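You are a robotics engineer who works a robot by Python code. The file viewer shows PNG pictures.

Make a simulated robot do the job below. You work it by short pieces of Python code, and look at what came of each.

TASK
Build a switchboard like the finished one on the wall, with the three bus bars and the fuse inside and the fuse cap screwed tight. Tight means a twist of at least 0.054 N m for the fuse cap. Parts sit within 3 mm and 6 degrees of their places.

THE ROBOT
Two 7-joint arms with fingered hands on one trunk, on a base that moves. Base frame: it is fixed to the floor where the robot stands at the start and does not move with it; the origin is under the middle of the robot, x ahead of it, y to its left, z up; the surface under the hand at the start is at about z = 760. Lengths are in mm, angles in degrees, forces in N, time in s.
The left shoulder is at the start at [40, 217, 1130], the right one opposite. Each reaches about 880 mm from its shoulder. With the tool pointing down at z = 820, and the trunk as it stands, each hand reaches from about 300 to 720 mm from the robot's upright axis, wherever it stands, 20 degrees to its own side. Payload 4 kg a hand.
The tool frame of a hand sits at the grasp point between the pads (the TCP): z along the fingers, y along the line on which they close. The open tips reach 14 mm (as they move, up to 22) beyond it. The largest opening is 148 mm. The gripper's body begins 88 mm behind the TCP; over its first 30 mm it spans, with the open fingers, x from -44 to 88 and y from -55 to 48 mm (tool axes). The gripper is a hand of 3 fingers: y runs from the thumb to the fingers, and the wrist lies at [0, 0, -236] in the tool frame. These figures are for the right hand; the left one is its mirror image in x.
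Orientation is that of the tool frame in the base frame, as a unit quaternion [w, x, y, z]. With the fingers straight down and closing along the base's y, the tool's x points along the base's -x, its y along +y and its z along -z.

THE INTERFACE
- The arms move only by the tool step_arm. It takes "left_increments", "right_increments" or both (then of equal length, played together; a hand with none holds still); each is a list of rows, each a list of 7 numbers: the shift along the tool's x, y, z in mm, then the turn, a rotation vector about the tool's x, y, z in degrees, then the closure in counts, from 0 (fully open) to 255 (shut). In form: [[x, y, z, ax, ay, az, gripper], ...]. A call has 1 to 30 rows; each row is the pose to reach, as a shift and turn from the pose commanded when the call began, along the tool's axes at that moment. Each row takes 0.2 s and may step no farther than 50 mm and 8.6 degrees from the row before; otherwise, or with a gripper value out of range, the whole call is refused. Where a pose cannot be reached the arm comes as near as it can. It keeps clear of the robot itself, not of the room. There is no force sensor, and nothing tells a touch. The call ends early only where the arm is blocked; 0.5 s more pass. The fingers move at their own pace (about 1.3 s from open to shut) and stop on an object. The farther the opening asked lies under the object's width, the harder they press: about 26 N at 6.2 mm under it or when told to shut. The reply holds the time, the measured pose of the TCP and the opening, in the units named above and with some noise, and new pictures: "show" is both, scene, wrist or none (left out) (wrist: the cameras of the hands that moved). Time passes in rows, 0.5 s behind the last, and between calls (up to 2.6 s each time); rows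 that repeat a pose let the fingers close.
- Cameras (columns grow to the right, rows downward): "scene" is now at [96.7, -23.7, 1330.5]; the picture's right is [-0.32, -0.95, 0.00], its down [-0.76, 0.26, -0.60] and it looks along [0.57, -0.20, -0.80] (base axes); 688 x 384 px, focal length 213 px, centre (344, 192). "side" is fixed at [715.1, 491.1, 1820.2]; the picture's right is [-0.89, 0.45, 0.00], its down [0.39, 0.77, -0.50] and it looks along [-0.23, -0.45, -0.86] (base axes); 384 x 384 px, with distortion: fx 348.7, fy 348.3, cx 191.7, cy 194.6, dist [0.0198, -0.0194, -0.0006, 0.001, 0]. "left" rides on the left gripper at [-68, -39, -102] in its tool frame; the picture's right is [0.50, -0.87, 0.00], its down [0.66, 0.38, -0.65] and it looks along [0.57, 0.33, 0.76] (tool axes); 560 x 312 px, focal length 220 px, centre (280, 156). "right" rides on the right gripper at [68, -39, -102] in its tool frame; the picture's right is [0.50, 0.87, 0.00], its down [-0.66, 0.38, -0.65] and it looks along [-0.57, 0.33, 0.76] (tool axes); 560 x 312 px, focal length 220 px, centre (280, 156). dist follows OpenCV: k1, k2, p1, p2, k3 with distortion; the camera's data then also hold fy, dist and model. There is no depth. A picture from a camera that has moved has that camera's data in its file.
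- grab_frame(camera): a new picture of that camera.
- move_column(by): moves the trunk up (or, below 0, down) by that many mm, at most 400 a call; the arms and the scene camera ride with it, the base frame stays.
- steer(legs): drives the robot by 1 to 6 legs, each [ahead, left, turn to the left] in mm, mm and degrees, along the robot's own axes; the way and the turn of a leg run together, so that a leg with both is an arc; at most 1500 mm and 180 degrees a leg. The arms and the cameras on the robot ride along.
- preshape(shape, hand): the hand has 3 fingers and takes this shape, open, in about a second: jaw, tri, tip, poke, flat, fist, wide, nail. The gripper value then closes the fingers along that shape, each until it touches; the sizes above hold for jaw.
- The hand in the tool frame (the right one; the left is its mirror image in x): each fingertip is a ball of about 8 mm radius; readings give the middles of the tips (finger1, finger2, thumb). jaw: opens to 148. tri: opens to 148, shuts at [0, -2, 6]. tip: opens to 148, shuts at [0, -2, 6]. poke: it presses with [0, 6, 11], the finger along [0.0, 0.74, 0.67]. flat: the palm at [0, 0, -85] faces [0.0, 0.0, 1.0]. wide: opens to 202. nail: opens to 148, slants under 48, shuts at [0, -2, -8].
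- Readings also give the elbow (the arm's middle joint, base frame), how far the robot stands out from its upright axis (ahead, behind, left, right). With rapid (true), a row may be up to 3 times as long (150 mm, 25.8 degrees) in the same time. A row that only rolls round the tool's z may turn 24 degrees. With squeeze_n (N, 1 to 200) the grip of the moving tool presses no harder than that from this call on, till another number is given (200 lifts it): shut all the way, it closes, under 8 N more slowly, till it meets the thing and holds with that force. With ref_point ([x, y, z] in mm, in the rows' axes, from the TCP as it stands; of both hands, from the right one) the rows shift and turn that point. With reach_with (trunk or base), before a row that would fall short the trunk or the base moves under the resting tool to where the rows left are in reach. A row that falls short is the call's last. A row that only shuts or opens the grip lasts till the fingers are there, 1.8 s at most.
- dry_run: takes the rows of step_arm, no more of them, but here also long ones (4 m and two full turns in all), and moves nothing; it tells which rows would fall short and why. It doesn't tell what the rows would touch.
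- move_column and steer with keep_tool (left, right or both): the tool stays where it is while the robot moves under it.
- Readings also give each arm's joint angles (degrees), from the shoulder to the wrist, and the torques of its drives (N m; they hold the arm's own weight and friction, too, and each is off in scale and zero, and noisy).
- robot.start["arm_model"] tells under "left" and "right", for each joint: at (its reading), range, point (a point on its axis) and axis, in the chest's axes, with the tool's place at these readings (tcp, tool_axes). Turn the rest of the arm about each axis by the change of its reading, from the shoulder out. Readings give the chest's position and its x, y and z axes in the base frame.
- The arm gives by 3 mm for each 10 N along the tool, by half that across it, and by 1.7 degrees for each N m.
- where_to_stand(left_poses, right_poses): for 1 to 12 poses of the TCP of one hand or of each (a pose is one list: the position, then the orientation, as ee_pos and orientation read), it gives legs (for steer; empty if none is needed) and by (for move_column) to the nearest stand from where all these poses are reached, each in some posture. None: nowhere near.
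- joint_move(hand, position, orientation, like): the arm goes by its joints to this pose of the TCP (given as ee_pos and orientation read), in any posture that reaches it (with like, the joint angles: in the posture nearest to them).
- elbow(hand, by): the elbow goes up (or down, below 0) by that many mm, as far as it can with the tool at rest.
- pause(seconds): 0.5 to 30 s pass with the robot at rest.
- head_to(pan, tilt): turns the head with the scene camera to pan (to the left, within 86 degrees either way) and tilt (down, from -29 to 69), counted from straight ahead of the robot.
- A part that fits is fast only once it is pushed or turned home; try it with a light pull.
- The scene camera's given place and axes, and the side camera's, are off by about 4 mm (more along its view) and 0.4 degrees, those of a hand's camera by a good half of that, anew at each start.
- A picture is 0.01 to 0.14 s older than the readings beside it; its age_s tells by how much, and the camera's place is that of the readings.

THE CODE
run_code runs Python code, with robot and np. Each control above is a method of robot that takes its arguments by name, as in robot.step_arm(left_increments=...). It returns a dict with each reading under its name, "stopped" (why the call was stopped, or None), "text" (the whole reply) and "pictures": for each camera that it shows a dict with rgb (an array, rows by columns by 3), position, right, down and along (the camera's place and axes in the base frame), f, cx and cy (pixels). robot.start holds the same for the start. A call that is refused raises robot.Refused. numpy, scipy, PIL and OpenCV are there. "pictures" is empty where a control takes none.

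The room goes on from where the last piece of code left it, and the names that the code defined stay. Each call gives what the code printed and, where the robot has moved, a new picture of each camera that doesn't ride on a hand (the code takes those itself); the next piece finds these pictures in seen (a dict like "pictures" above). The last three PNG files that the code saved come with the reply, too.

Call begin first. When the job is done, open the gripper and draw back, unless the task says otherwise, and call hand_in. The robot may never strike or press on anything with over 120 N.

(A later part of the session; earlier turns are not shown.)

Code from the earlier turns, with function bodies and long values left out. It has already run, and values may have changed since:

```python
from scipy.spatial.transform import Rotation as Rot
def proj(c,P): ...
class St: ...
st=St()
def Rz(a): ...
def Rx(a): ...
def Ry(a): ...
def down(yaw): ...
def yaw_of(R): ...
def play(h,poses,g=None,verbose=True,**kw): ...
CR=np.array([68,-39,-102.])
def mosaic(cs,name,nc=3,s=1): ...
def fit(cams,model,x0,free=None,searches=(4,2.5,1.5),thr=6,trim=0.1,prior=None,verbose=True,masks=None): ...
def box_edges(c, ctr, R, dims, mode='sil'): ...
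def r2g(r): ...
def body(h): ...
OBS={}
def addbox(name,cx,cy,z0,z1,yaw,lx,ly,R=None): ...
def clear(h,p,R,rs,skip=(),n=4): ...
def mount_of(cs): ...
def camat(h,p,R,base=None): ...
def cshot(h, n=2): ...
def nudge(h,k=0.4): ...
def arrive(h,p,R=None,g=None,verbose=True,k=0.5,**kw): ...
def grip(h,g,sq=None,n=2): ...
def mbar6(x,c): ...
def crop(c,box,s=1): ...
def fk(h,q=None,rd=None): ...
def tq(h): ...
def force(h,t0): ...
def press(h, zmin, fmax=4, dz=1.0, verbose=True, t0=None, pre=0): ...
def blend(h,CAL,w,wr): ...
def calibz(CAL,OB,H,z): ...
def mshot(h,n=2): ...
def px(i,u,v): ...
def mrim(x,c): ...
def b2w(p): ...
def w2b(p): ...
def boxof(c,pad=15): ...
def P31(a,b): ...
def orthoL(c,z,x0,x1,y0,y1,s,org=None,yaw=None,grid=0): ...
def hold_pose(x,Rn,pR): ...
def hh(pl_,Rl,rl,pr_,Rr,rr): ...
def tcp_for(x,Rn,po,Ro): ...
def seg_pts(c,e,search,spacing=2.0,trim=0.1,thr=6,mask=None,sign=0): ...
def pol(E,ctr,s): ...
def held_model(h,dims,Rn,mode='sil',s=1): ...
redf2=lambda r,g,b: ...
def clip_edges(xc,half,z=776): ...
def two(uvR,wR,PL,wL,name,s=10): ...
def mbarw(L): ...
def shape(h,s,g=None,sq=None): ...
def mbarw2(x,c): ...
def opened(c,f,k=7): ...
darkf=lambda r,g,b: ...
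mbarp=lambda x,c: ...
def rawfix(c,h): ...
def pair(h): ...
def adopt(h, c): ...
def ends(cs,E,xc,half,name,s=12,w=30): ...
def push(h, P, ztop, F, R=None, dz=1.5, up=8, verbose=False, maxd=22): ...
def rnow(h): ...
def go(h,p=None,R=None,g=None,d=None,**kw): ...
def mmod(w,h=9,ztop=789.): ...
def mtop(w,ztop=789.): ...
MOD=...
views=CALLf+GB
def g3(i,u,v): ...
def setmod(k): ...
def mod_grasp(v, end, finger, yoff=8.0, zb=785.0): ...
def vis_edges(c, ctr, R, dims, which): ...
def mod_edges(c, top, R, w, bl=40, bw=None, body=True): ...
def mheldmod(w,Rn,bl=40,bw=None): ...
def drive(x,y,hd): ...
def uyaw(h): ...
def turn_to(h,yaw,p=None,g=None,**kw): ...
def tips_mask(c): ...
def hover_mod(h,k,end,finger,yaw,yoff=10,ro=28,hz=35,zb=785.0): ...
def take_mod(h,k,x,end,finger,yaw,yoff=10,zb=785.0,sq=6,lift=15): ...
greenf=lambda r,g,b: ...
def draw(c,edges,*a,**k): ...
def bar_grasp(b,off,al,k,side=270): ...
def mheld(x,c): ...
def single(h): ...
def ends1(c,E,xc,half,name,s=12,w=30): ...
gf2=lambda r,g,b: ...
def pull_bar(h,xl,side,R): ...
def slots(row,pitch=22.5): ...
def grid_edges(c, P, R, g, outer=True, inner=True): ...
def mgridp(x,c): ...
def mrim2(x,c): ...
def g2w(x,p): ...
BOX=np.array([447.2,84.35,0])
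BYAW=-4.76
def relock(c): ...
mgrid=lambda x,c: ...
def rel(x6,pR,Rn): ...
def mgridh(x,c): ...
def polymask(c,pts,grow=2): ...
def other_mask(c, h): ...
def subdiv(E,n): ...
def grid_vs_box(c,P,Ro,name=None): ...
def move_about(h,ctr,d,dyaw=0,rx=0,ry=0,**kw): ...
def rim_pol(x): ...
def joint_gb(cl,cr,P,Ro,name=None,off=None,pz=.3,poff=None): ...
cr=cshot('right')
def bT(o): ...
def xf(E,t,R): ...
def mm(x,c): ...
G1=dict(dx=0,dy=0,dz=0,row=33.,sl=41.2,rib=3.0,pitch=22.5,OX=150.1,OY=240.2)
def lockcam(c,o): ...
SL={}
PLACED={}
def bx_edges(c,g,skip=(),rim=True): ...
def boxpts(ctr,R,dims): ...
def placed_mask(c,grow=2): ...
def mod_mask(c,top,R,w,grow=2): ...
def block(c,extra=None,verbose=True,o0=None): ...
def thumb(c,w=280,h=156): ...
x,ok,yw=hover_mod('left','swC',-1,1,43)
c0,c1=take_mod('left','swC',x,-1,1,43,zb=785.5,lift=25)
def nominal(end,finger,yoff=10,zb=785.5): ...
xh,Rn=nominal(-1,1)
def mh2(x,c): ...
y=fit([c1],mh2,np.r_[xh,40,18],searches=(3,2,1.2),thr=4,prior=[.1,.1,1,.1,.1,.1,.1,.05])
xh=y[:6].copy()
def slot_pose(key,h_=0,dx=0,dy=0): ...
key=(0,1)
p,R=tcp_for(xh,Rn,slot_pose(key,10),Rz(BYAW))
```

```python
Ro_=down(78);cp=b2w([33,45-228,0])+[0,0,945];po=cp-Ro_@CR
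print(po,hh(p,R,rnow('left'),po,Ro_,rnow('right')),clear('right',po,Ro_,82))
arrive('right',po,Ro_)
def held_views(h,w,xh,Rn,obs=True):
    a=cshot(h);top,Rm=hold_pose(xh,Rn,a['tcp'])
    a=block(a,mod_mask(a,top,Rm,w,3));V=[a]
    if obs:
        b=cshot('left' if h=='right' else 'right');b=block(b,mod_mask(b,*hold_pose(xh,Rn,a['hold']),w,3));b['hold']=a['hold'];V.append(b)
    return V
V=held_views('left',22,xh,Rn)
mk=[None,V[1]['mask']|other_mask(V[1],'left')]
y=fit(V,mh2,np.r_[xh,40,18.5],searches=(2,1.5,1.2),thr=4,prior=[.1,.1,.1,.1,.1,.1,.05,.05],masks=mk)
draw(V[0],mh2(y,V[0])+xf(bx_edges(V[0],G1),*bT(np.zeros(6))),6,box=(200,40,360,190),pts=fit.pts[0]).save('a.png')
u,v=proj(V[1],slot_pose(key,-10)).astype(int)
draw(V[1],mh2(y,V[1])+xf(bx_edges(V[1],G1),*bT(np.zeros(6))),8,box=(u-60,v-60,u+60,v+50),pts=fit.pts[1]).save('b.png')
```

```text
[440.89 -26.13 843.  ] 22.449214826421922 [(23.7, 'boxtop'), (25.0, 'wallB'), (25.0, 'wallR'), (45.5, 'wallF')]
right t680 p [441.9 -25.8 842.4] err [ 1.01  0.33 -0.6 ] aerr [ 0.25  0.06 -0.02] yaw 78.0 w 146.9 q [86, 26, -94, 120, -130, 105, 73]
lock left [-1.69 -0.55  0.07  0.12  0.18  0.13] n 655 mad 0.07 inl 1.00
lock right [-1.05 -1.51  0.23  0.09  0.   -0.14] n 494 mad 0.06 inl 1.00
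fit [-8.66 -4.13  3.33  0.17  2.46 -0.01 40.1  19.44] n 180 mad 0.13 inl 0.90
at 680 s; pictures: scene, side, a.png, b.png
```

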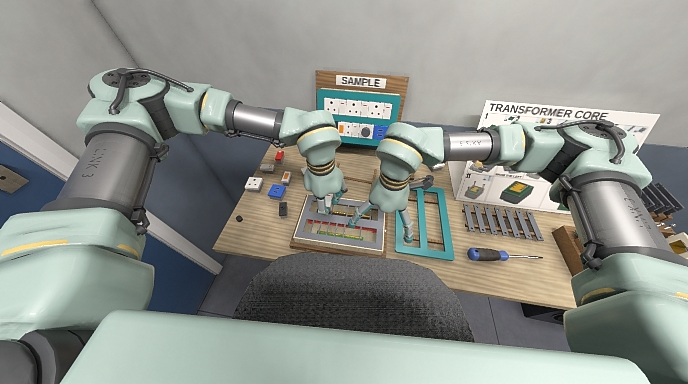

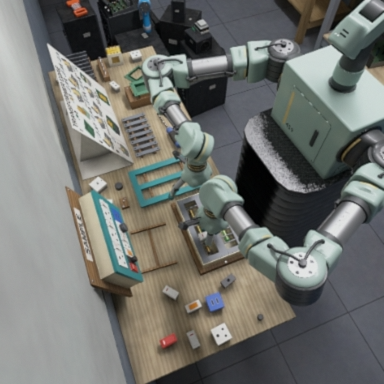

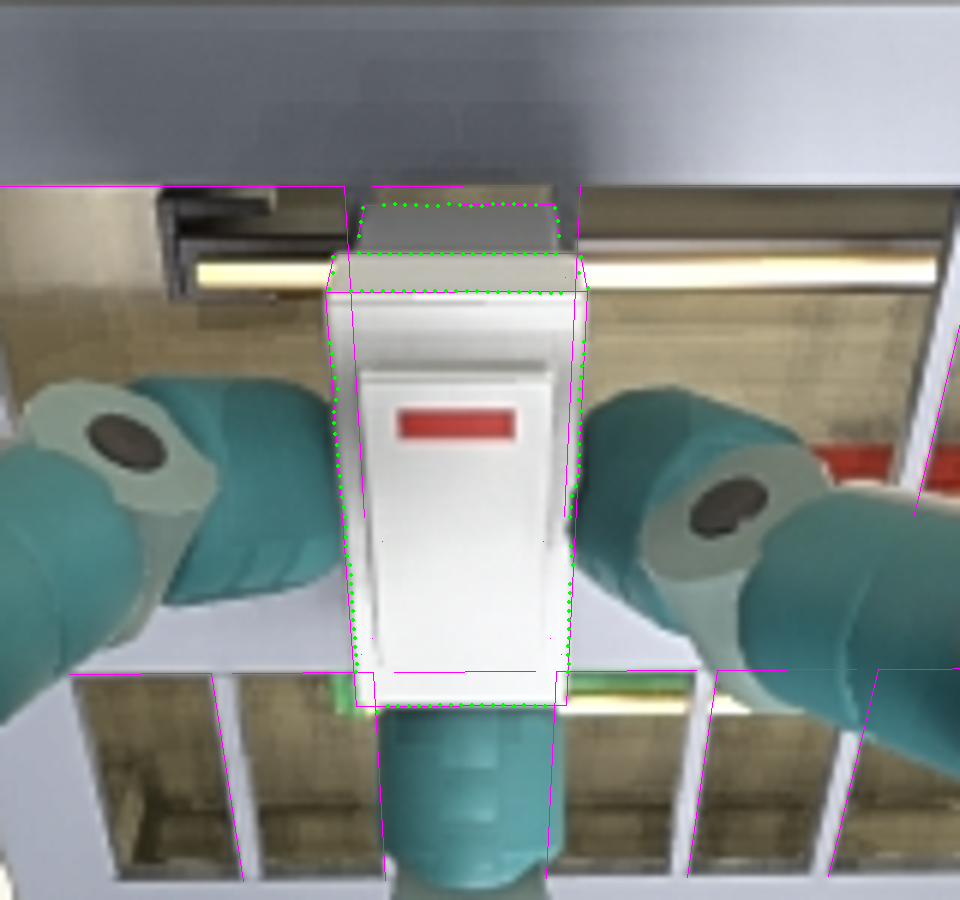

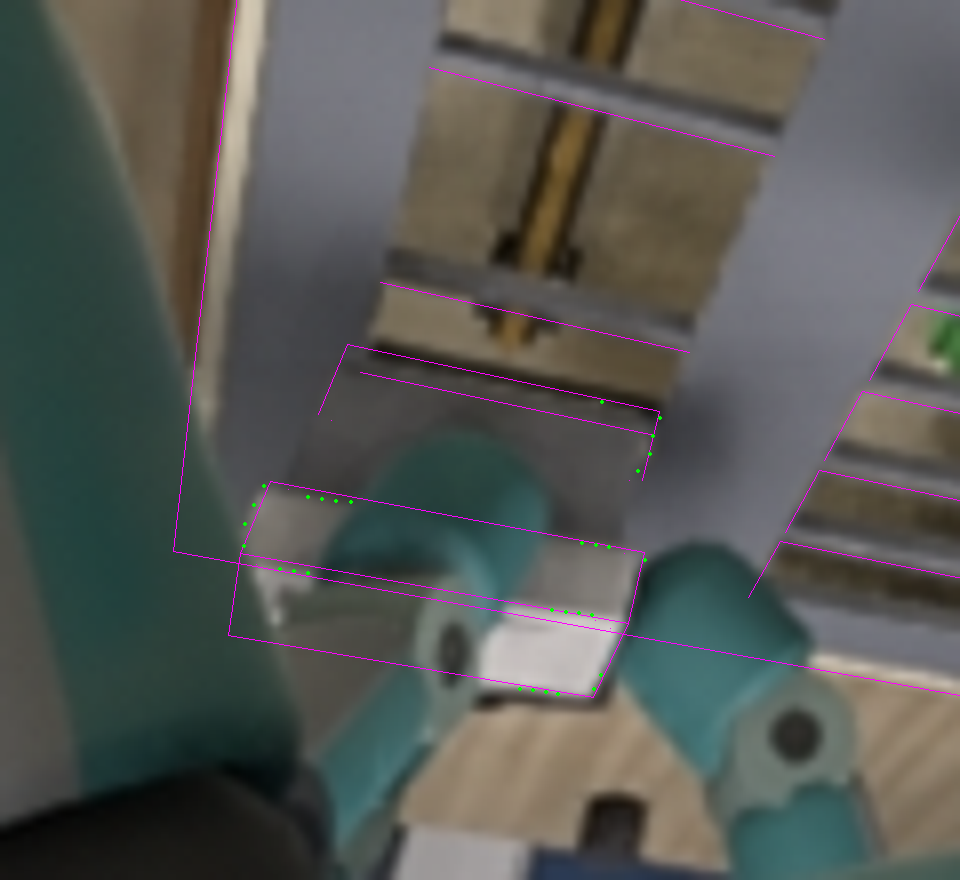

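```python
def mod_e(c,top,R,D):
    L_,W_,T_,bl,bw,H_=D
    E=box_edges(c,top-R[:,2]*T_/2,R,[L_,W_,T_],'vis')
    cl=R.T@(c.get('_p0',c['position'])-top);F=[]
    def hidden(q):
        t=(-T_-q[2])/(cl[2]-q[2]);s=q+t*(cl-q);return abs(s[0])<L_/2+.3 and abs(s[1])<W_/2+.3
    for e in box_edges(c,top-R[:,2]*(T_+H_)/2,R,[bl,bw,H_-T_],'vis'):
        a,b=R.T@(e[0]-top),R.T@(e[1]-top)
        if a[2]>-T_-1 and b[2]>-T_-1: F.append((e[0],e[0]+1e-6));continue
        if abs(a[2]-b[2])>1:
            lo,hi=(e[0],e[1]) if a[2]<b[2] else (e[1],e[0]);mid=lo+(hi-lo)*0.6
            F.append((lo,mid) if not hidden(R.T@(mid-top)) else (lo,lo+1e-6))
        else: F.append(e if not hidden((a+b)/2) else (e[0],e[0]+1e-6))
    return E+F
m0=lambda x,c:mod_e(c,x[:3],Rz(x[3])@Rx(x[4])@Ry(x[5]),x[6:12])
x0=np.r_[445.9,326,789,13.4,0,0,44.5,22,9,40,18.5,29]
a=fit([c0],m0,x0,free=[0,1,2,3,4,5],searches=(2,1.5,1.2),thr=4,masks=[None])
a=fit([c0],m0,x0,free=[0,1,2,3,7,8,9,10],searches=(2,1.5,1.2),thr=4,masks=[None])
a=fit([c0],m0,x0,free=[0,1,3,6,7,8,9,10],searches=(2,1.5,1.2),thr=4,masks=[None])
draw(c0,m0(a,c0),8,box=(220,60,340,190),pts=fit.pts[0]).save('a.png')
```

```text
fit [444.94 325.97 787.13  13.82  -0.53   1.59  44.5   22.     9.    40.    18.5   29.  ] n 130 mad 0.11 inl 0.98
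fit [444.12 325.77 786.88  13.83   0.     0.    44.5   21.95  10.75  40.48  19.07  29.  ] n 142 mad 0.07 inl 0.98
fit [445.49 326.07 789.    13.84   0.     0.    43.61  21.52  10.53  39.24  18.76  29.  ] n 142 mad 0.08 inl 0.98
at 680 s; pictures: a.png
```

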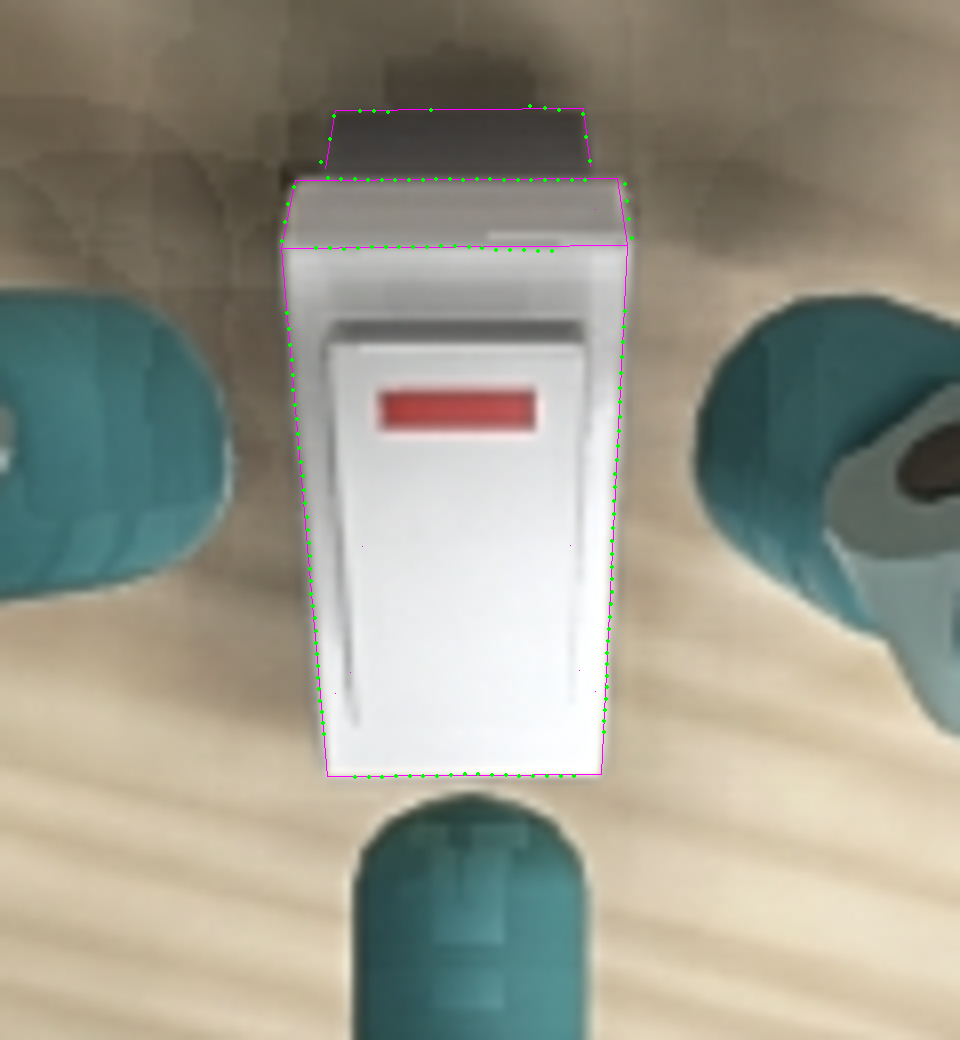

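```python
ks=['fuseh','usb','swC','ind','sockL','red']
VV=[]
for c in views:
    d=dict(c)
    if 'mask' not in d: d['mask']=tips_mask(d)
    d['i']=len(VV);VV.append(d)
nv=len(VV)
def mall(x,c):
    L_,W1,W2,T_,bl,b1,b2,H_=x[:8];E=[];o=x[8+3*len(ks)+3*c['i']:][:3]
    for j,k in enumerate(ks):
        v=x[8+3*j:11+3*j];wide=MOD[k][3]>30
        E+=mod_e(c,np.array([v[0],v[1],760+H_])+o,Rz(v[2]),(L_,W2 if wide else W1,T_,bl,b2 if wide else b1,H_))
    return E
x0=np.r_[44.2,21.8,44.2,10,40,18.7,41,29,np.concatenate([MOD[k][:3] for k in ks]),np.zeros(3*nv)]
import time;t_=time.time()
xa=fit(VV,mall,x0,searches=(2,1.2),thr=6,prior=[.01]*8+[.01]*(3*len(ks))+[.7]*(3*nv),verbose=False)
print(xa[:8],fit.n,fit.mad,fit.inl,time.time()-t_);print(xa[8:8+3*len(ks)].reshape(-1,3));print(xa[8+3*len(ks):].reshape(-1,3).mean(0))
mosaic([draw(VV[i],mall(xa,VV[i]),2.5,box=(140,0,420,200),pts=fit.pts[i]) for i in(3,6,7,9)],'a.png',2,1)
```

```text
[44.29 21.87 44.2   9.43 40.08 18.25 40.97 27.7 ] 6581 0.17337380574061773 0.9305576660082054 133.2204258441925
[[481.5  266.77  11.52]
 [548.22 303.72  -7.71]
 [445.83 325.86  13.33]
 [610.13 287.    -1.85]
 [574.43 389.29  -0.48]
 [709.18 338.86  -0.94]]
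[0.15 0.33 0.21]
at 680 s; pictures: a.png
```

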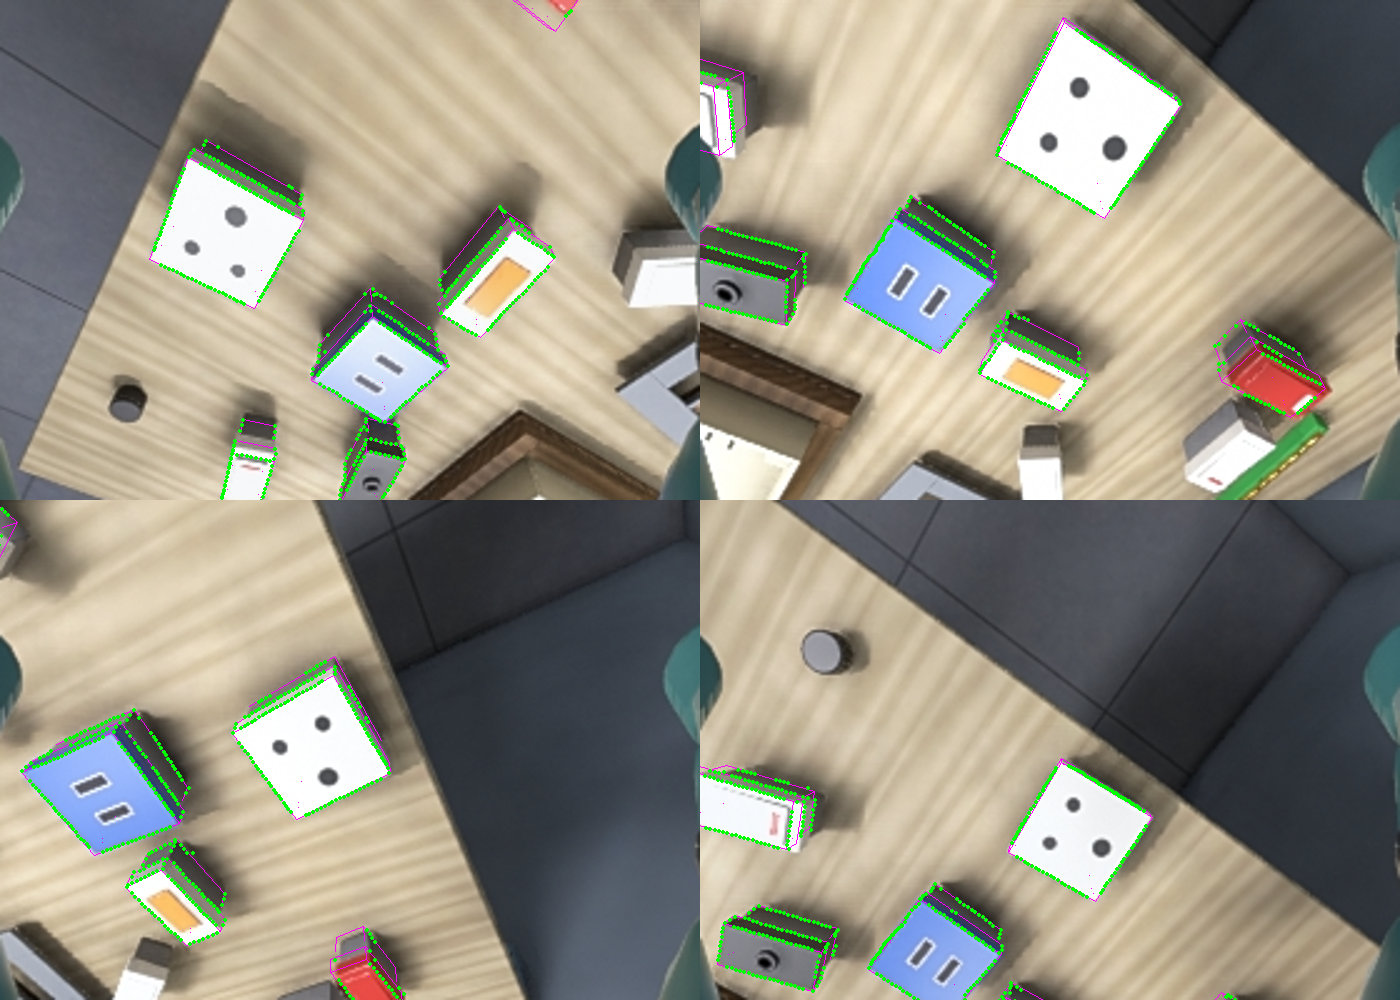

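```python
DN=(44.3,21.85,10,40,18.6,28);DW=(44.3,44.3,10,40,41,28)
a=fit([c0],m0,np.r_[445.9,326,788,13.4,0,0,DN],free=[0,1,2,3,4,5],searches=(2,1.5,1.2),thr=4,masks=[None])
def mheld(D,Rn):
    def m(x,c):
        top,R=hold_pose(x,Rn,c['hold']);return mod_e(c,top,R,D)
    return m
def slot_pose(key,h_=0,dx=0,dy=0):
    xr,yc,n=SL[key];return b2w([xr+dx,yc+dy,0])+[0,0,833+h_]
def report(xh,Rn,hold,key):
    top,R=hold_pose(xh,Rn,hold);foot=top-R[:,2]*28;d=Rz(-BYAW)@(foot-slot_pose(key,-28))
    e=np.degrees(Rot.from_matrix(Rz(-BYAW)@R).as_rotvec());print('foot off',d,'rot',e);return d,e
y=fit(V[:1],mheld(DN,Rn),xh,searches=(2,1.5,1.2),thr=4,prior=[.1]*6,masks=[None]);report(y,Rn,V[0]['hold'],key)
y2=fit(V,mheld(DN,Rn),xh,searches=(2,1.5,1.2),thr=4,prior=[.1]*6,masks=mk);report(y2,Rn,V[0]['hold'],key)
y1=fit([c1],mheld(DN,Rn),xh,searches=(2,1.5,1.2),thr=4,prior=[.1]*6,masks=[None]);report(y1,Rn,V[0]['hold'],key)
```

```text
fit [444.88 325.93 788.01  13.77   0.06  -0.63  44.3   21.85  10.    40.    18.6   28.  ] n 142 mad 0.13 inl 0.99
fit [-8.79 -4.25  3.16 -1.01  2.25  0.2 ] n 145 mad 0.23 inl 0.84
foot off [ 1.84 -0.32 10.58] rot [-1.92 -0.37  0.4 ]
fit [-8.71 -4.2   3.38 -1.29  2.2   0.32] n 184 mad 0.23 inl 0.84
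foot off [ 1.78 -0.46 10.37] rot [-2.19 -0.42  0.51]
fit [-8.69 -4.29  2.84  0.38  2.66  0.13] n 141 mad 0.23 inl 0.89
foot off [ 1.54  0.28 10.88] rot [-0.52  0.05  0.35]
at 680 s; pictures: none, as the robot has not moved
```

```python
y=fit(V[:1],mheld(DN,Rn),xh,searches=(2,1.5,1.2),thr=4,prior=[.1]*6,masks=[None])
A=draw(V[0],mheld(DN,Rn)(y,V[0]),10,box=(245,60,310,170),pts=fit.pts[0])
y1=fit([c1],mheld(DN,Rn),xh,searches=(2,1.5,1.2),thr=4,prior=[.1]*6,masks=[None])
B=draw(c1,mheld(DN,Rn)(y1,c1),10,box=(245,60,310,170),pts=fit.pts[0])
mosaic([A,B],'a.png',2,1)
```

```text
fit [-8.79 -4.25  3.16 -1.01  2.25  0.2 ] n 145 mad 0.23 inl 0.84
fit [-8.69 -4.29  2.84  0.38  2.66  0.13] n 141 mad 0.23 inl 0.89
at 680 s; pictures: a.png
```

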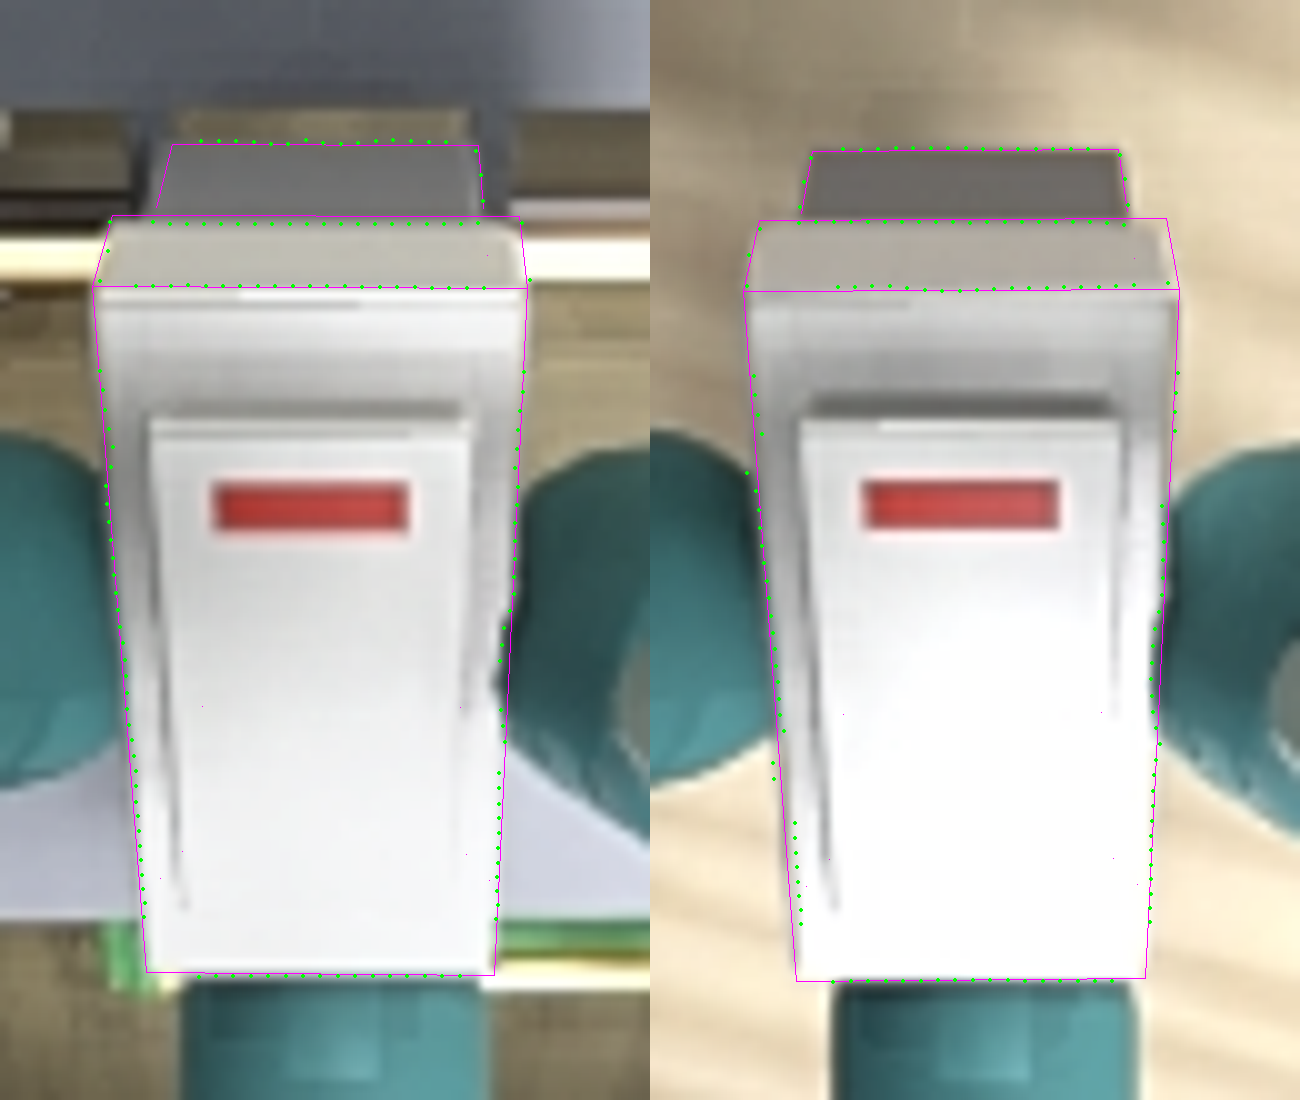

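```python
def mheldw(D,Rn):
    def m(x,c):
        top,R=hold_pose(x,Rn,c['hold']);D2=list(D);D2[1]+=x[6];D2[4]+=x[7];return mod_e(c,top,R,D2)
    return m
c0['hold']=c0['tcp']
xn,_=nominal(-1,1);xn[2]+=1
for c in (c0,c1,V[0]):
    y=fit([c],mheldw(DN,Rn),np.r_[xh[:2],xn[2],0,1.5,0,0,0],searches=(3,2,1.5,1.2),thr=4,prior=[.1,.1,.5,.3,.05,.1,.3,.3],masks=[None])
report(y,Rn,V[0]['hold'],key)
y2=fit(V,mheldw(DN,Rn),y,searches=(2,1.5,1.2),thr=4,prior=[.1,.1,.5,.3,.05,.1,.3,.3],masks=mk);report(y2,Rn,V[0]['hold'],key)
u,v=proj(V[1],slot_pose(key,-10)).astype(int)
draw(V[1],mheldw(DN,Rn)(y,V[1]),8,box=(u-60,v-60,u+60,v+50),pts=fit.pts[1]).save('b.png')
```

```text
fit [-8.04 -4.44  3.09  0.08 -0.79  0.43 -0.22  0.06] n 142 mad 0.08 inl 0.99
fit [-8.77 -4.3   2.68 -0.52  2.64  1.21 -0.56  0.18] n 143 mad 0.15 inl 0.98
fit [-8.99 -4.41  2.65  0.17  2.08  0.13 -0.38  0.61] n 151 mad 0.16 inl 0.85
foot off [ 2.14  0.23 11.09] rot [-0.74 -0.53  0.36]
fit [-8.94 -4.36  2.83 -1.19  2.14  0.21 -0.32  2.02] n 191 mad 0.16 inl 0.85
foot off [ 2.05 -0.42 10.93] rot [-2.09 -0.47  0.4 ]
at 680 s; pictures: b.png
```

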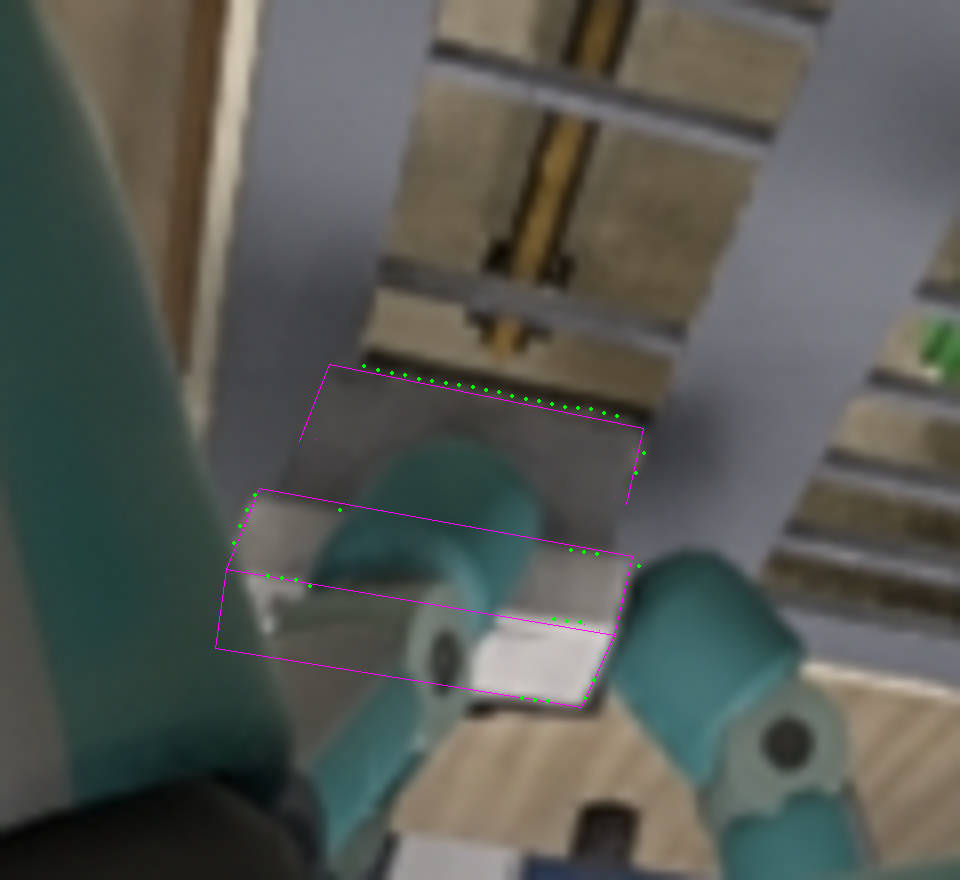

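```python
class H: pass
def measure(h,key,name='a.png',verbose=True):
    V=held_views(h,H.D[1],H.x[:6],H.Rn,obs=False);c=V[0]
    pri=np.r_[H.x[:2],H.z0,0,H.x[4],H.x[5],0,0]
    y=fit(V,mheldw(H.D,H.Rn),pri,searches=(2.5,1.5,1.2),thr=4,prior=[.1,.1,.7,.6,.05,.1,.3,.6],masks=[None],verbose=verbose);H.x=y;H.inl=fit.inl
    d,e=report(y,H.Rn,c['hold'],key);H.c=c
    if name:
        u,v=proj(c,hold_pose(y,H.Rn,c['hold'])[0]).astype(int)
        draw(c,mheldw(H.D,H.Rn)(y,c)+xf(bx_edges(c,G1,PLACED),*bT(np.zeros(6))),6,box=(u-80,v-90,u+80,v+60),pts=fit.pts[0]).save(name)
    return d,e
def aim(h,key,h_,dx=0,dy=0,**kw):
    adopt(h,H.c);p,R=tcp_for(H.x,H.Rn,slot_pose(key,h_,dx,dy),Rz(BYAW))
    kw.setdefault('hold',2);go(h,p,R,verbose=False,**kw)
H.D=DN;H.Rn=Rn;H.x=y.copy();H.z0=xn[2];H.c=V[0]
aim('left',key,2.5)
d,e=measure('left',key)
```

```text
lock left [ 0.26 -0.69 -0.   -0.16 -0.28  0.1 ] n 658 mad 0.10 inl 0.97
fit [-8.99 -4.35  2.7  -0.04  2.11  0.12 -0.24  0.42] n 150 mad 0.13 inl 0.85
foot off [-0.2   0.57  2.42] rot [-0.04  0.31 -0.12]
at 681 s; pictures: scene, side, a.png
```

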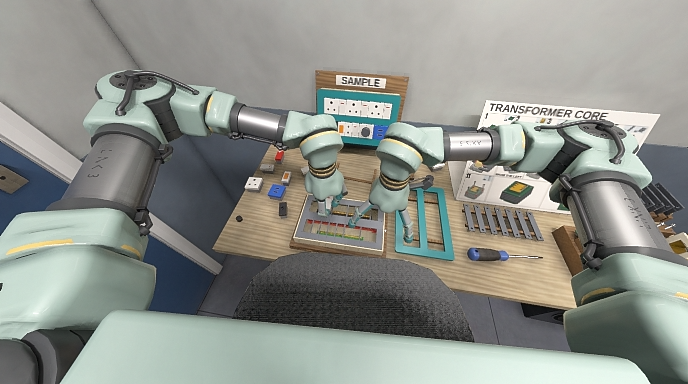

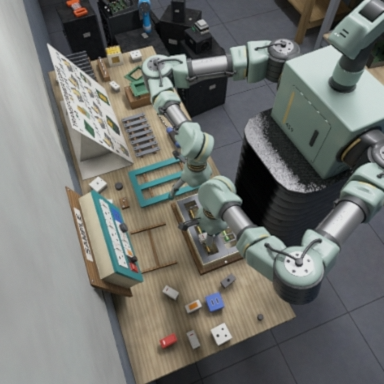

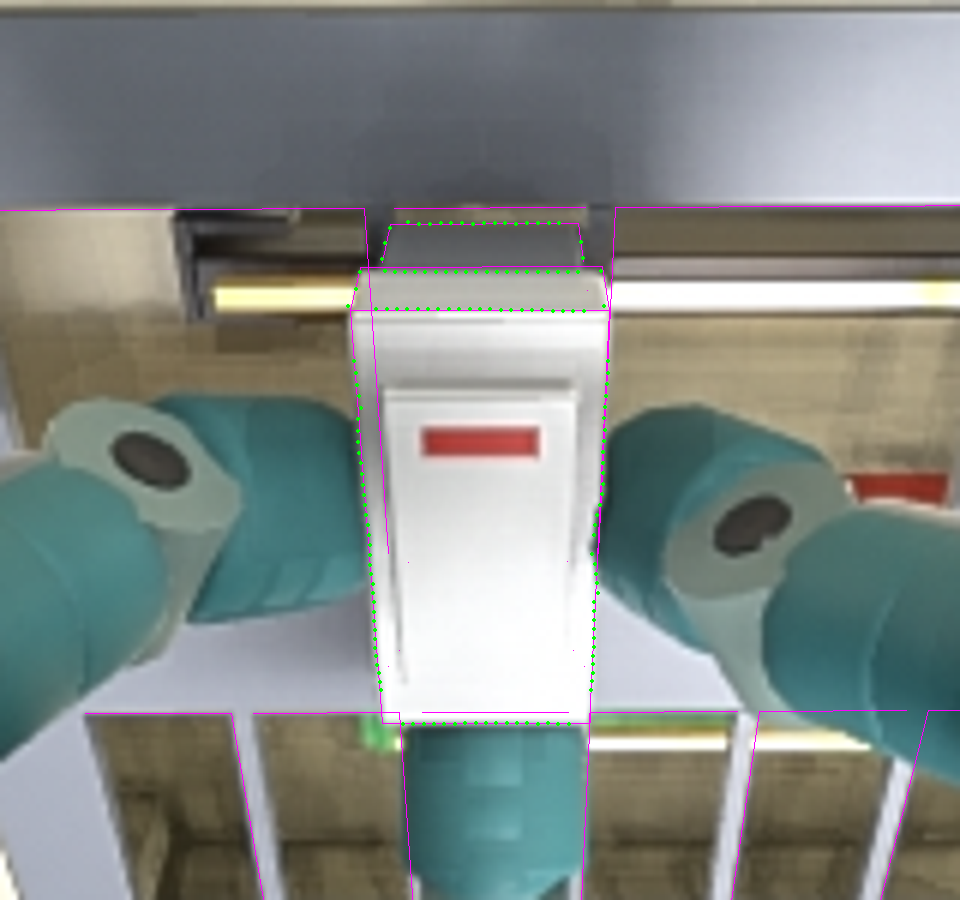

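```python
aim('left',key,1.0,hold=1);t0=tq('left')
go('left',d=[0,0,-4],step=2,hold=1,verbose=False);print(force('left',t0))
d,e=measure('left',key)
```

```text
[-1.33  0.21  1.31]
lock left [ 0.11 -0.22 -0.54  0.03  0.15  0.17] n 694 mad 0.11 inl 0.99
fit [-8.18 -3.79  3.49 -0.13  2.26  0.23 -0.02  0.77] n 146 mad 0.16 inl 0.97
foot off [-0.99  0.17 -3.22] rot [-0.12 -0.   -0.06]
at 682 s; pictures: scene, side, a.png
```

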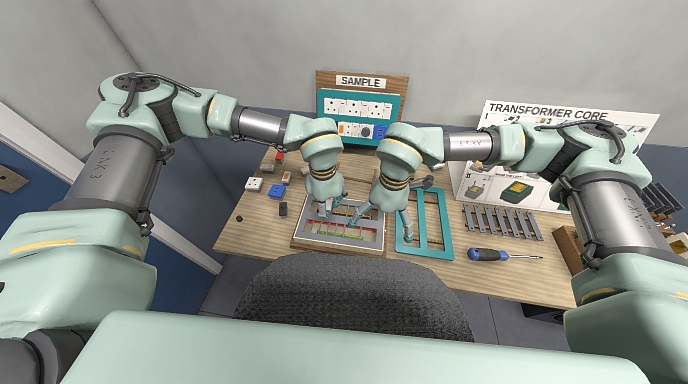

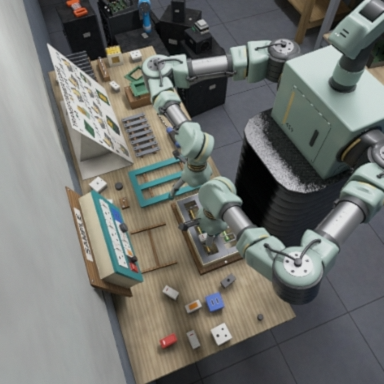

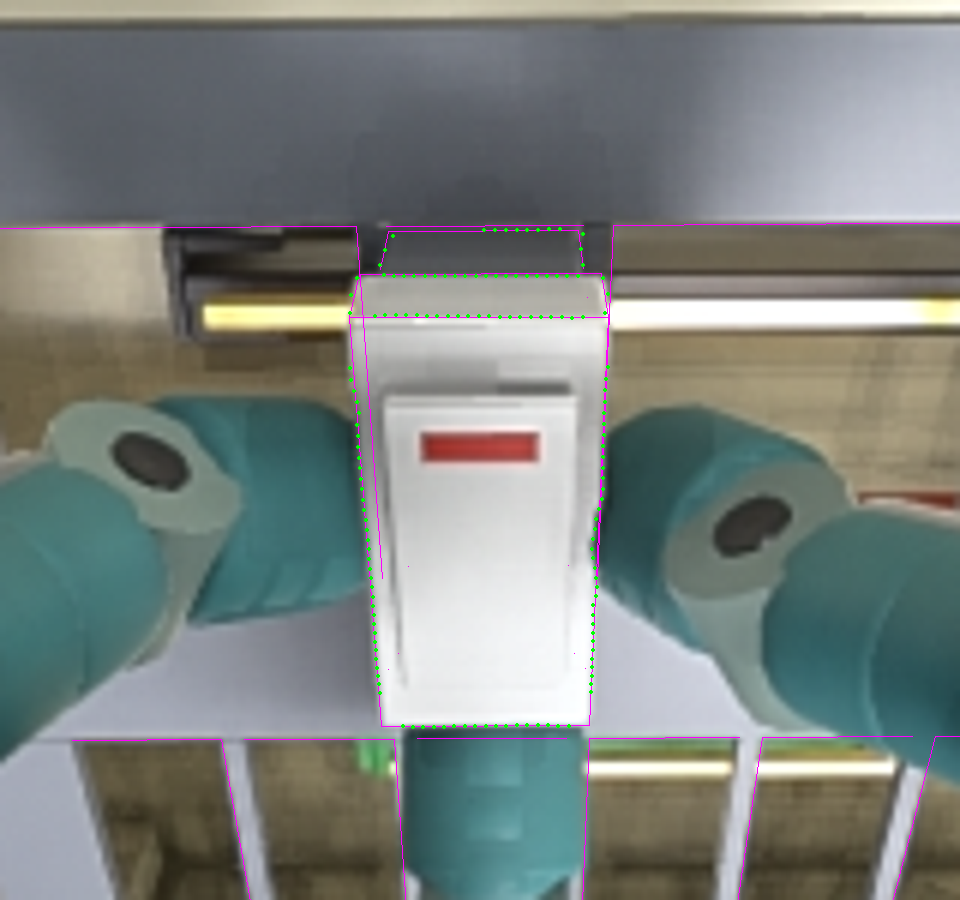

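```python
ca=H.c
go('left',d=[0,0,-3],step=2,hold=1,verbose=False);print(force('left',t0))
d,e=measure('left',key)
mosaic([crop(k,(240,60,320,170),7) for k in(V[0],ca,H.c)],'b.png',3,1)
```

```text
[-0.43 -0.06 -0.23]
lock left [ 0.05 -0.04  0.22  0.05  0.24  0.06] n 700 mad 0.11 inl 0.98
fit [-7.89 -3.64  4.87 -0.17  4.6   0.15  0.25  0.  ] n 136 mad 0.10 inl 0.97
foot off [-2.41  0.01 -8.32] rot [-0.18  2.25 -0.03]
at 683 s; pictures: scene, side, a.png, b.png
```

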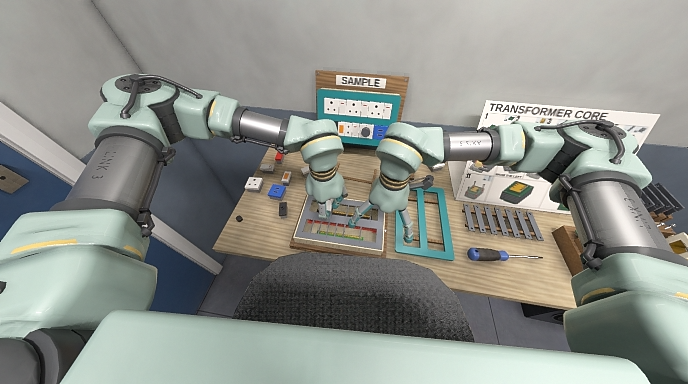

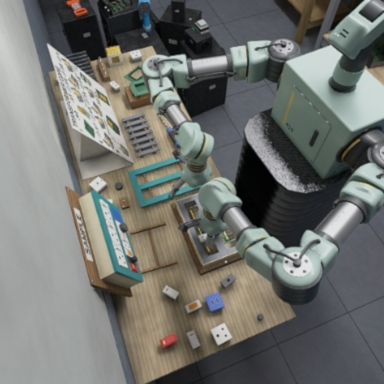

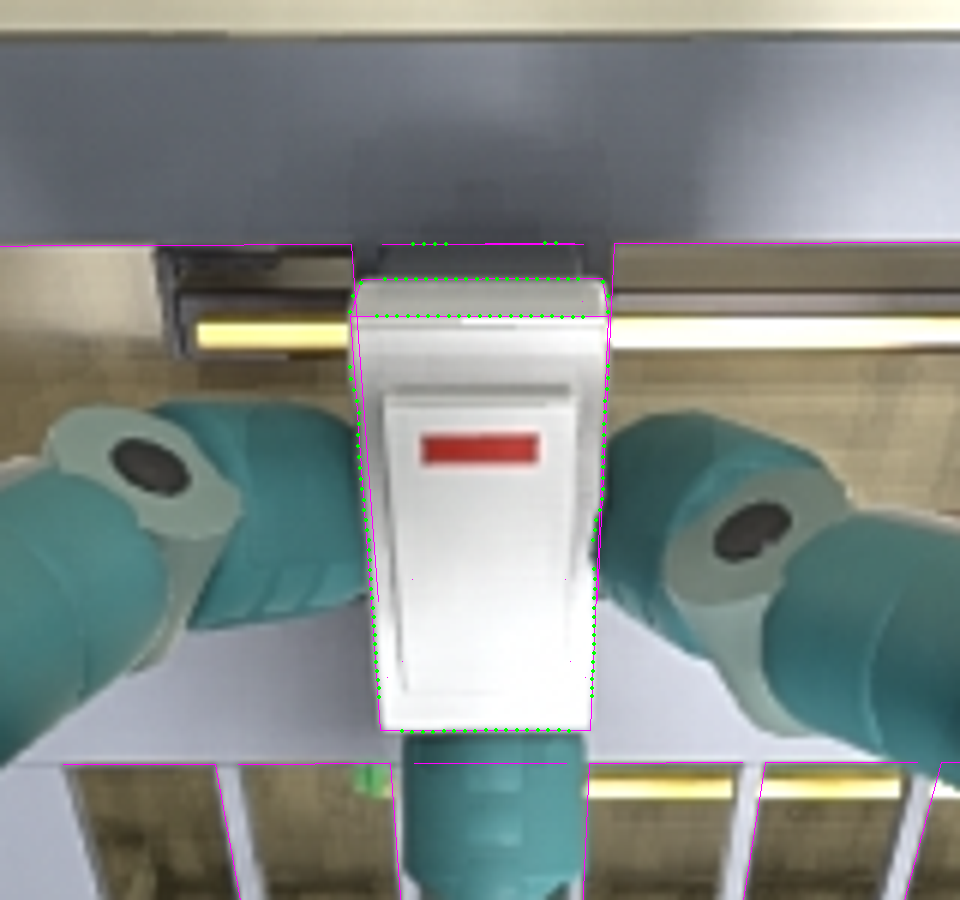

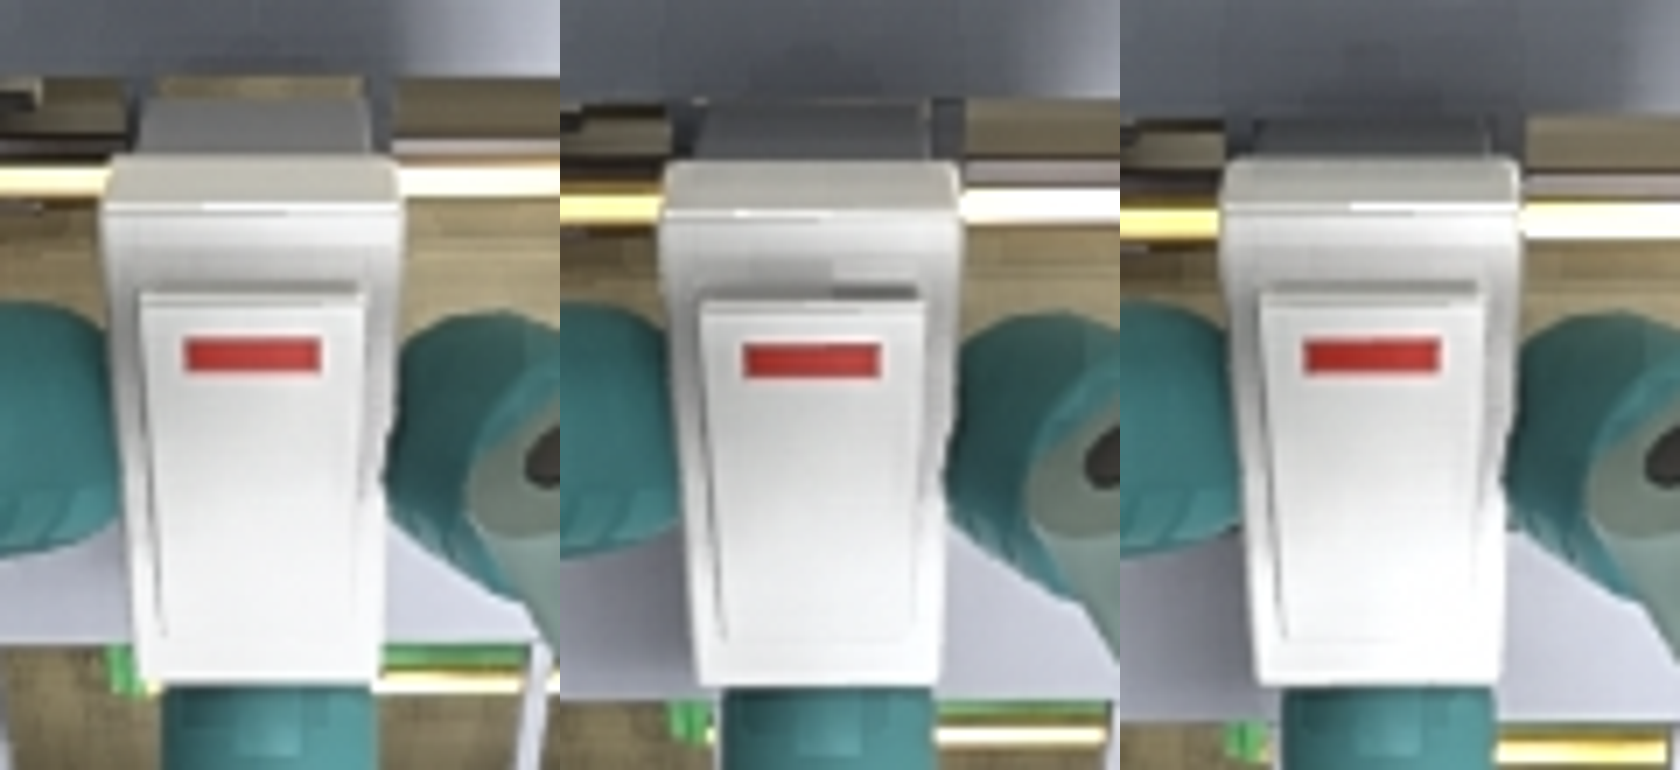

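```python
go('left',d=[0,0,-8],step=3,hold=1,verbose=False);print(force('left',t0))
grip('left',r2g(28),None,n=2)
go('left',d=[0,0,20],step=8,hold=1,verbose=False)
def seated(h,key,name='a.png',D=None,z=815):
    xr,yc,n=SL[key];D=D or (DN if n==1 else DW);c=cshot(h)
    c=block(c,mod_mask(c,b2w([xr,yc,z+1]),Rz(BYAW),D[1],3))
    m=lambda x,c:box_edges(c,b2w(x[:3])-(Rz(BYAW+x[3])@Rx(x[4])@Ry(x[5]))[:,2]*5,Rz(BYAW+x[3])@Rx(x[4])@Ry(x[5]),D[:3],'vis')
    x=fit([c],m,np.r_[xr,yc,z,0,0,0],searches=(2.5,1.5,1.2),thr=4,prior=[.1,.1,.1,.1,.5,.3],verbose=False)
    print('seated off',x-[xr,yc,815,0,0,0],'n',fit.n,'mad %.2f inl %.2f'%(fit.mad,fit.inl))
    if name:
        u,v=proj(c,b2w([xr,yc,812])).astype(int)
        draw(c,m(x,c),6,box=(u-80,max(0,v-70),u+80,v+60),pts=fit.pts[0]).save(name)
    return x,c
x,c=seated('left',key)
```

```text
[-0.61  0.13  0.28]
left grip 186.0810810810811 w 41.7 tips [[-24.3, 14.5, 6.0], [25.5, 15.3, 5.8], [-0.1, -27.7, 4.8]]
lock left [-0.11  0.37  0.25 -0.14  0.23  0.06] n 697 mad 0.11 inl 0.98
seated off [ 0.36 -0.47 -0.33 -0.1   0.17  0.49] n 117 mad 0.15 inl 0.89
at 687 s; pictures: scene, side, a.png
```

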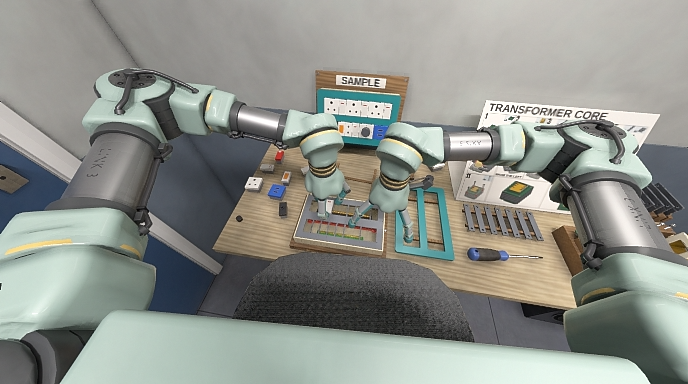

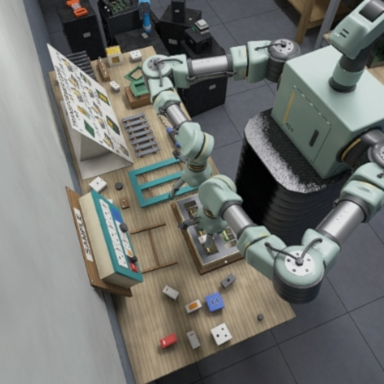

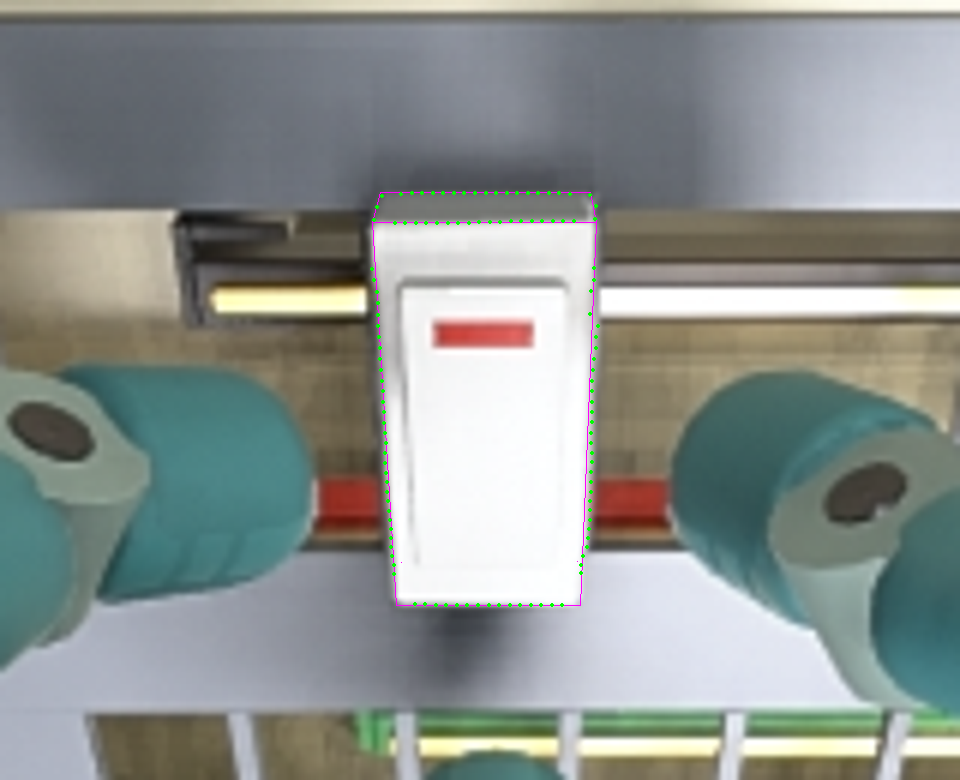

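```python
def press_mod(h,key,c,dx=0,ztop=815,F=26):
    xr,yc,n=SL[key];adopt(h,c);R=down(yaw_of(st.cmd[h][1]))
    P=b2w([xr+dx,yc,0]);go(h,[P[0],P[1],max(st.cmd[h][0][2],ztop+16.2+10)],R,verbose=False)
    play(h,[st.cmd[h]]*2,255,verbose=False,squeeze_n=200)
    L=push(h,P,ztop+16.2,F,dz=2.0)
    return L
L=press_mod('left',key,c,dx=-4,ztop=817)
go('left',d=Rz(BYAW)@[-6,0,0],g=r2g(30),hold=3,verbose=False)
x,c=seated('left',key)
```

```text
push [29. 45.] read z [833.2, 831.8, 831.8, 831.7, 831.6, 831.5, 831.4, 831.8] F [-0.0, 3.0, 6.0, 11.0, 15.0, 20.0, 25.0, 28.0]
lock left [ 0.27 -0.2  -0.85  0.3  -0.08 -0.18] n 707 mad 0.11 inl 0.99
seated off [-0.56  0.03 -1.56  0.    0.11  1.43] n 103 mad 0.11 inl 0.92
at 697 s; pictures: scene, side, a.png
```

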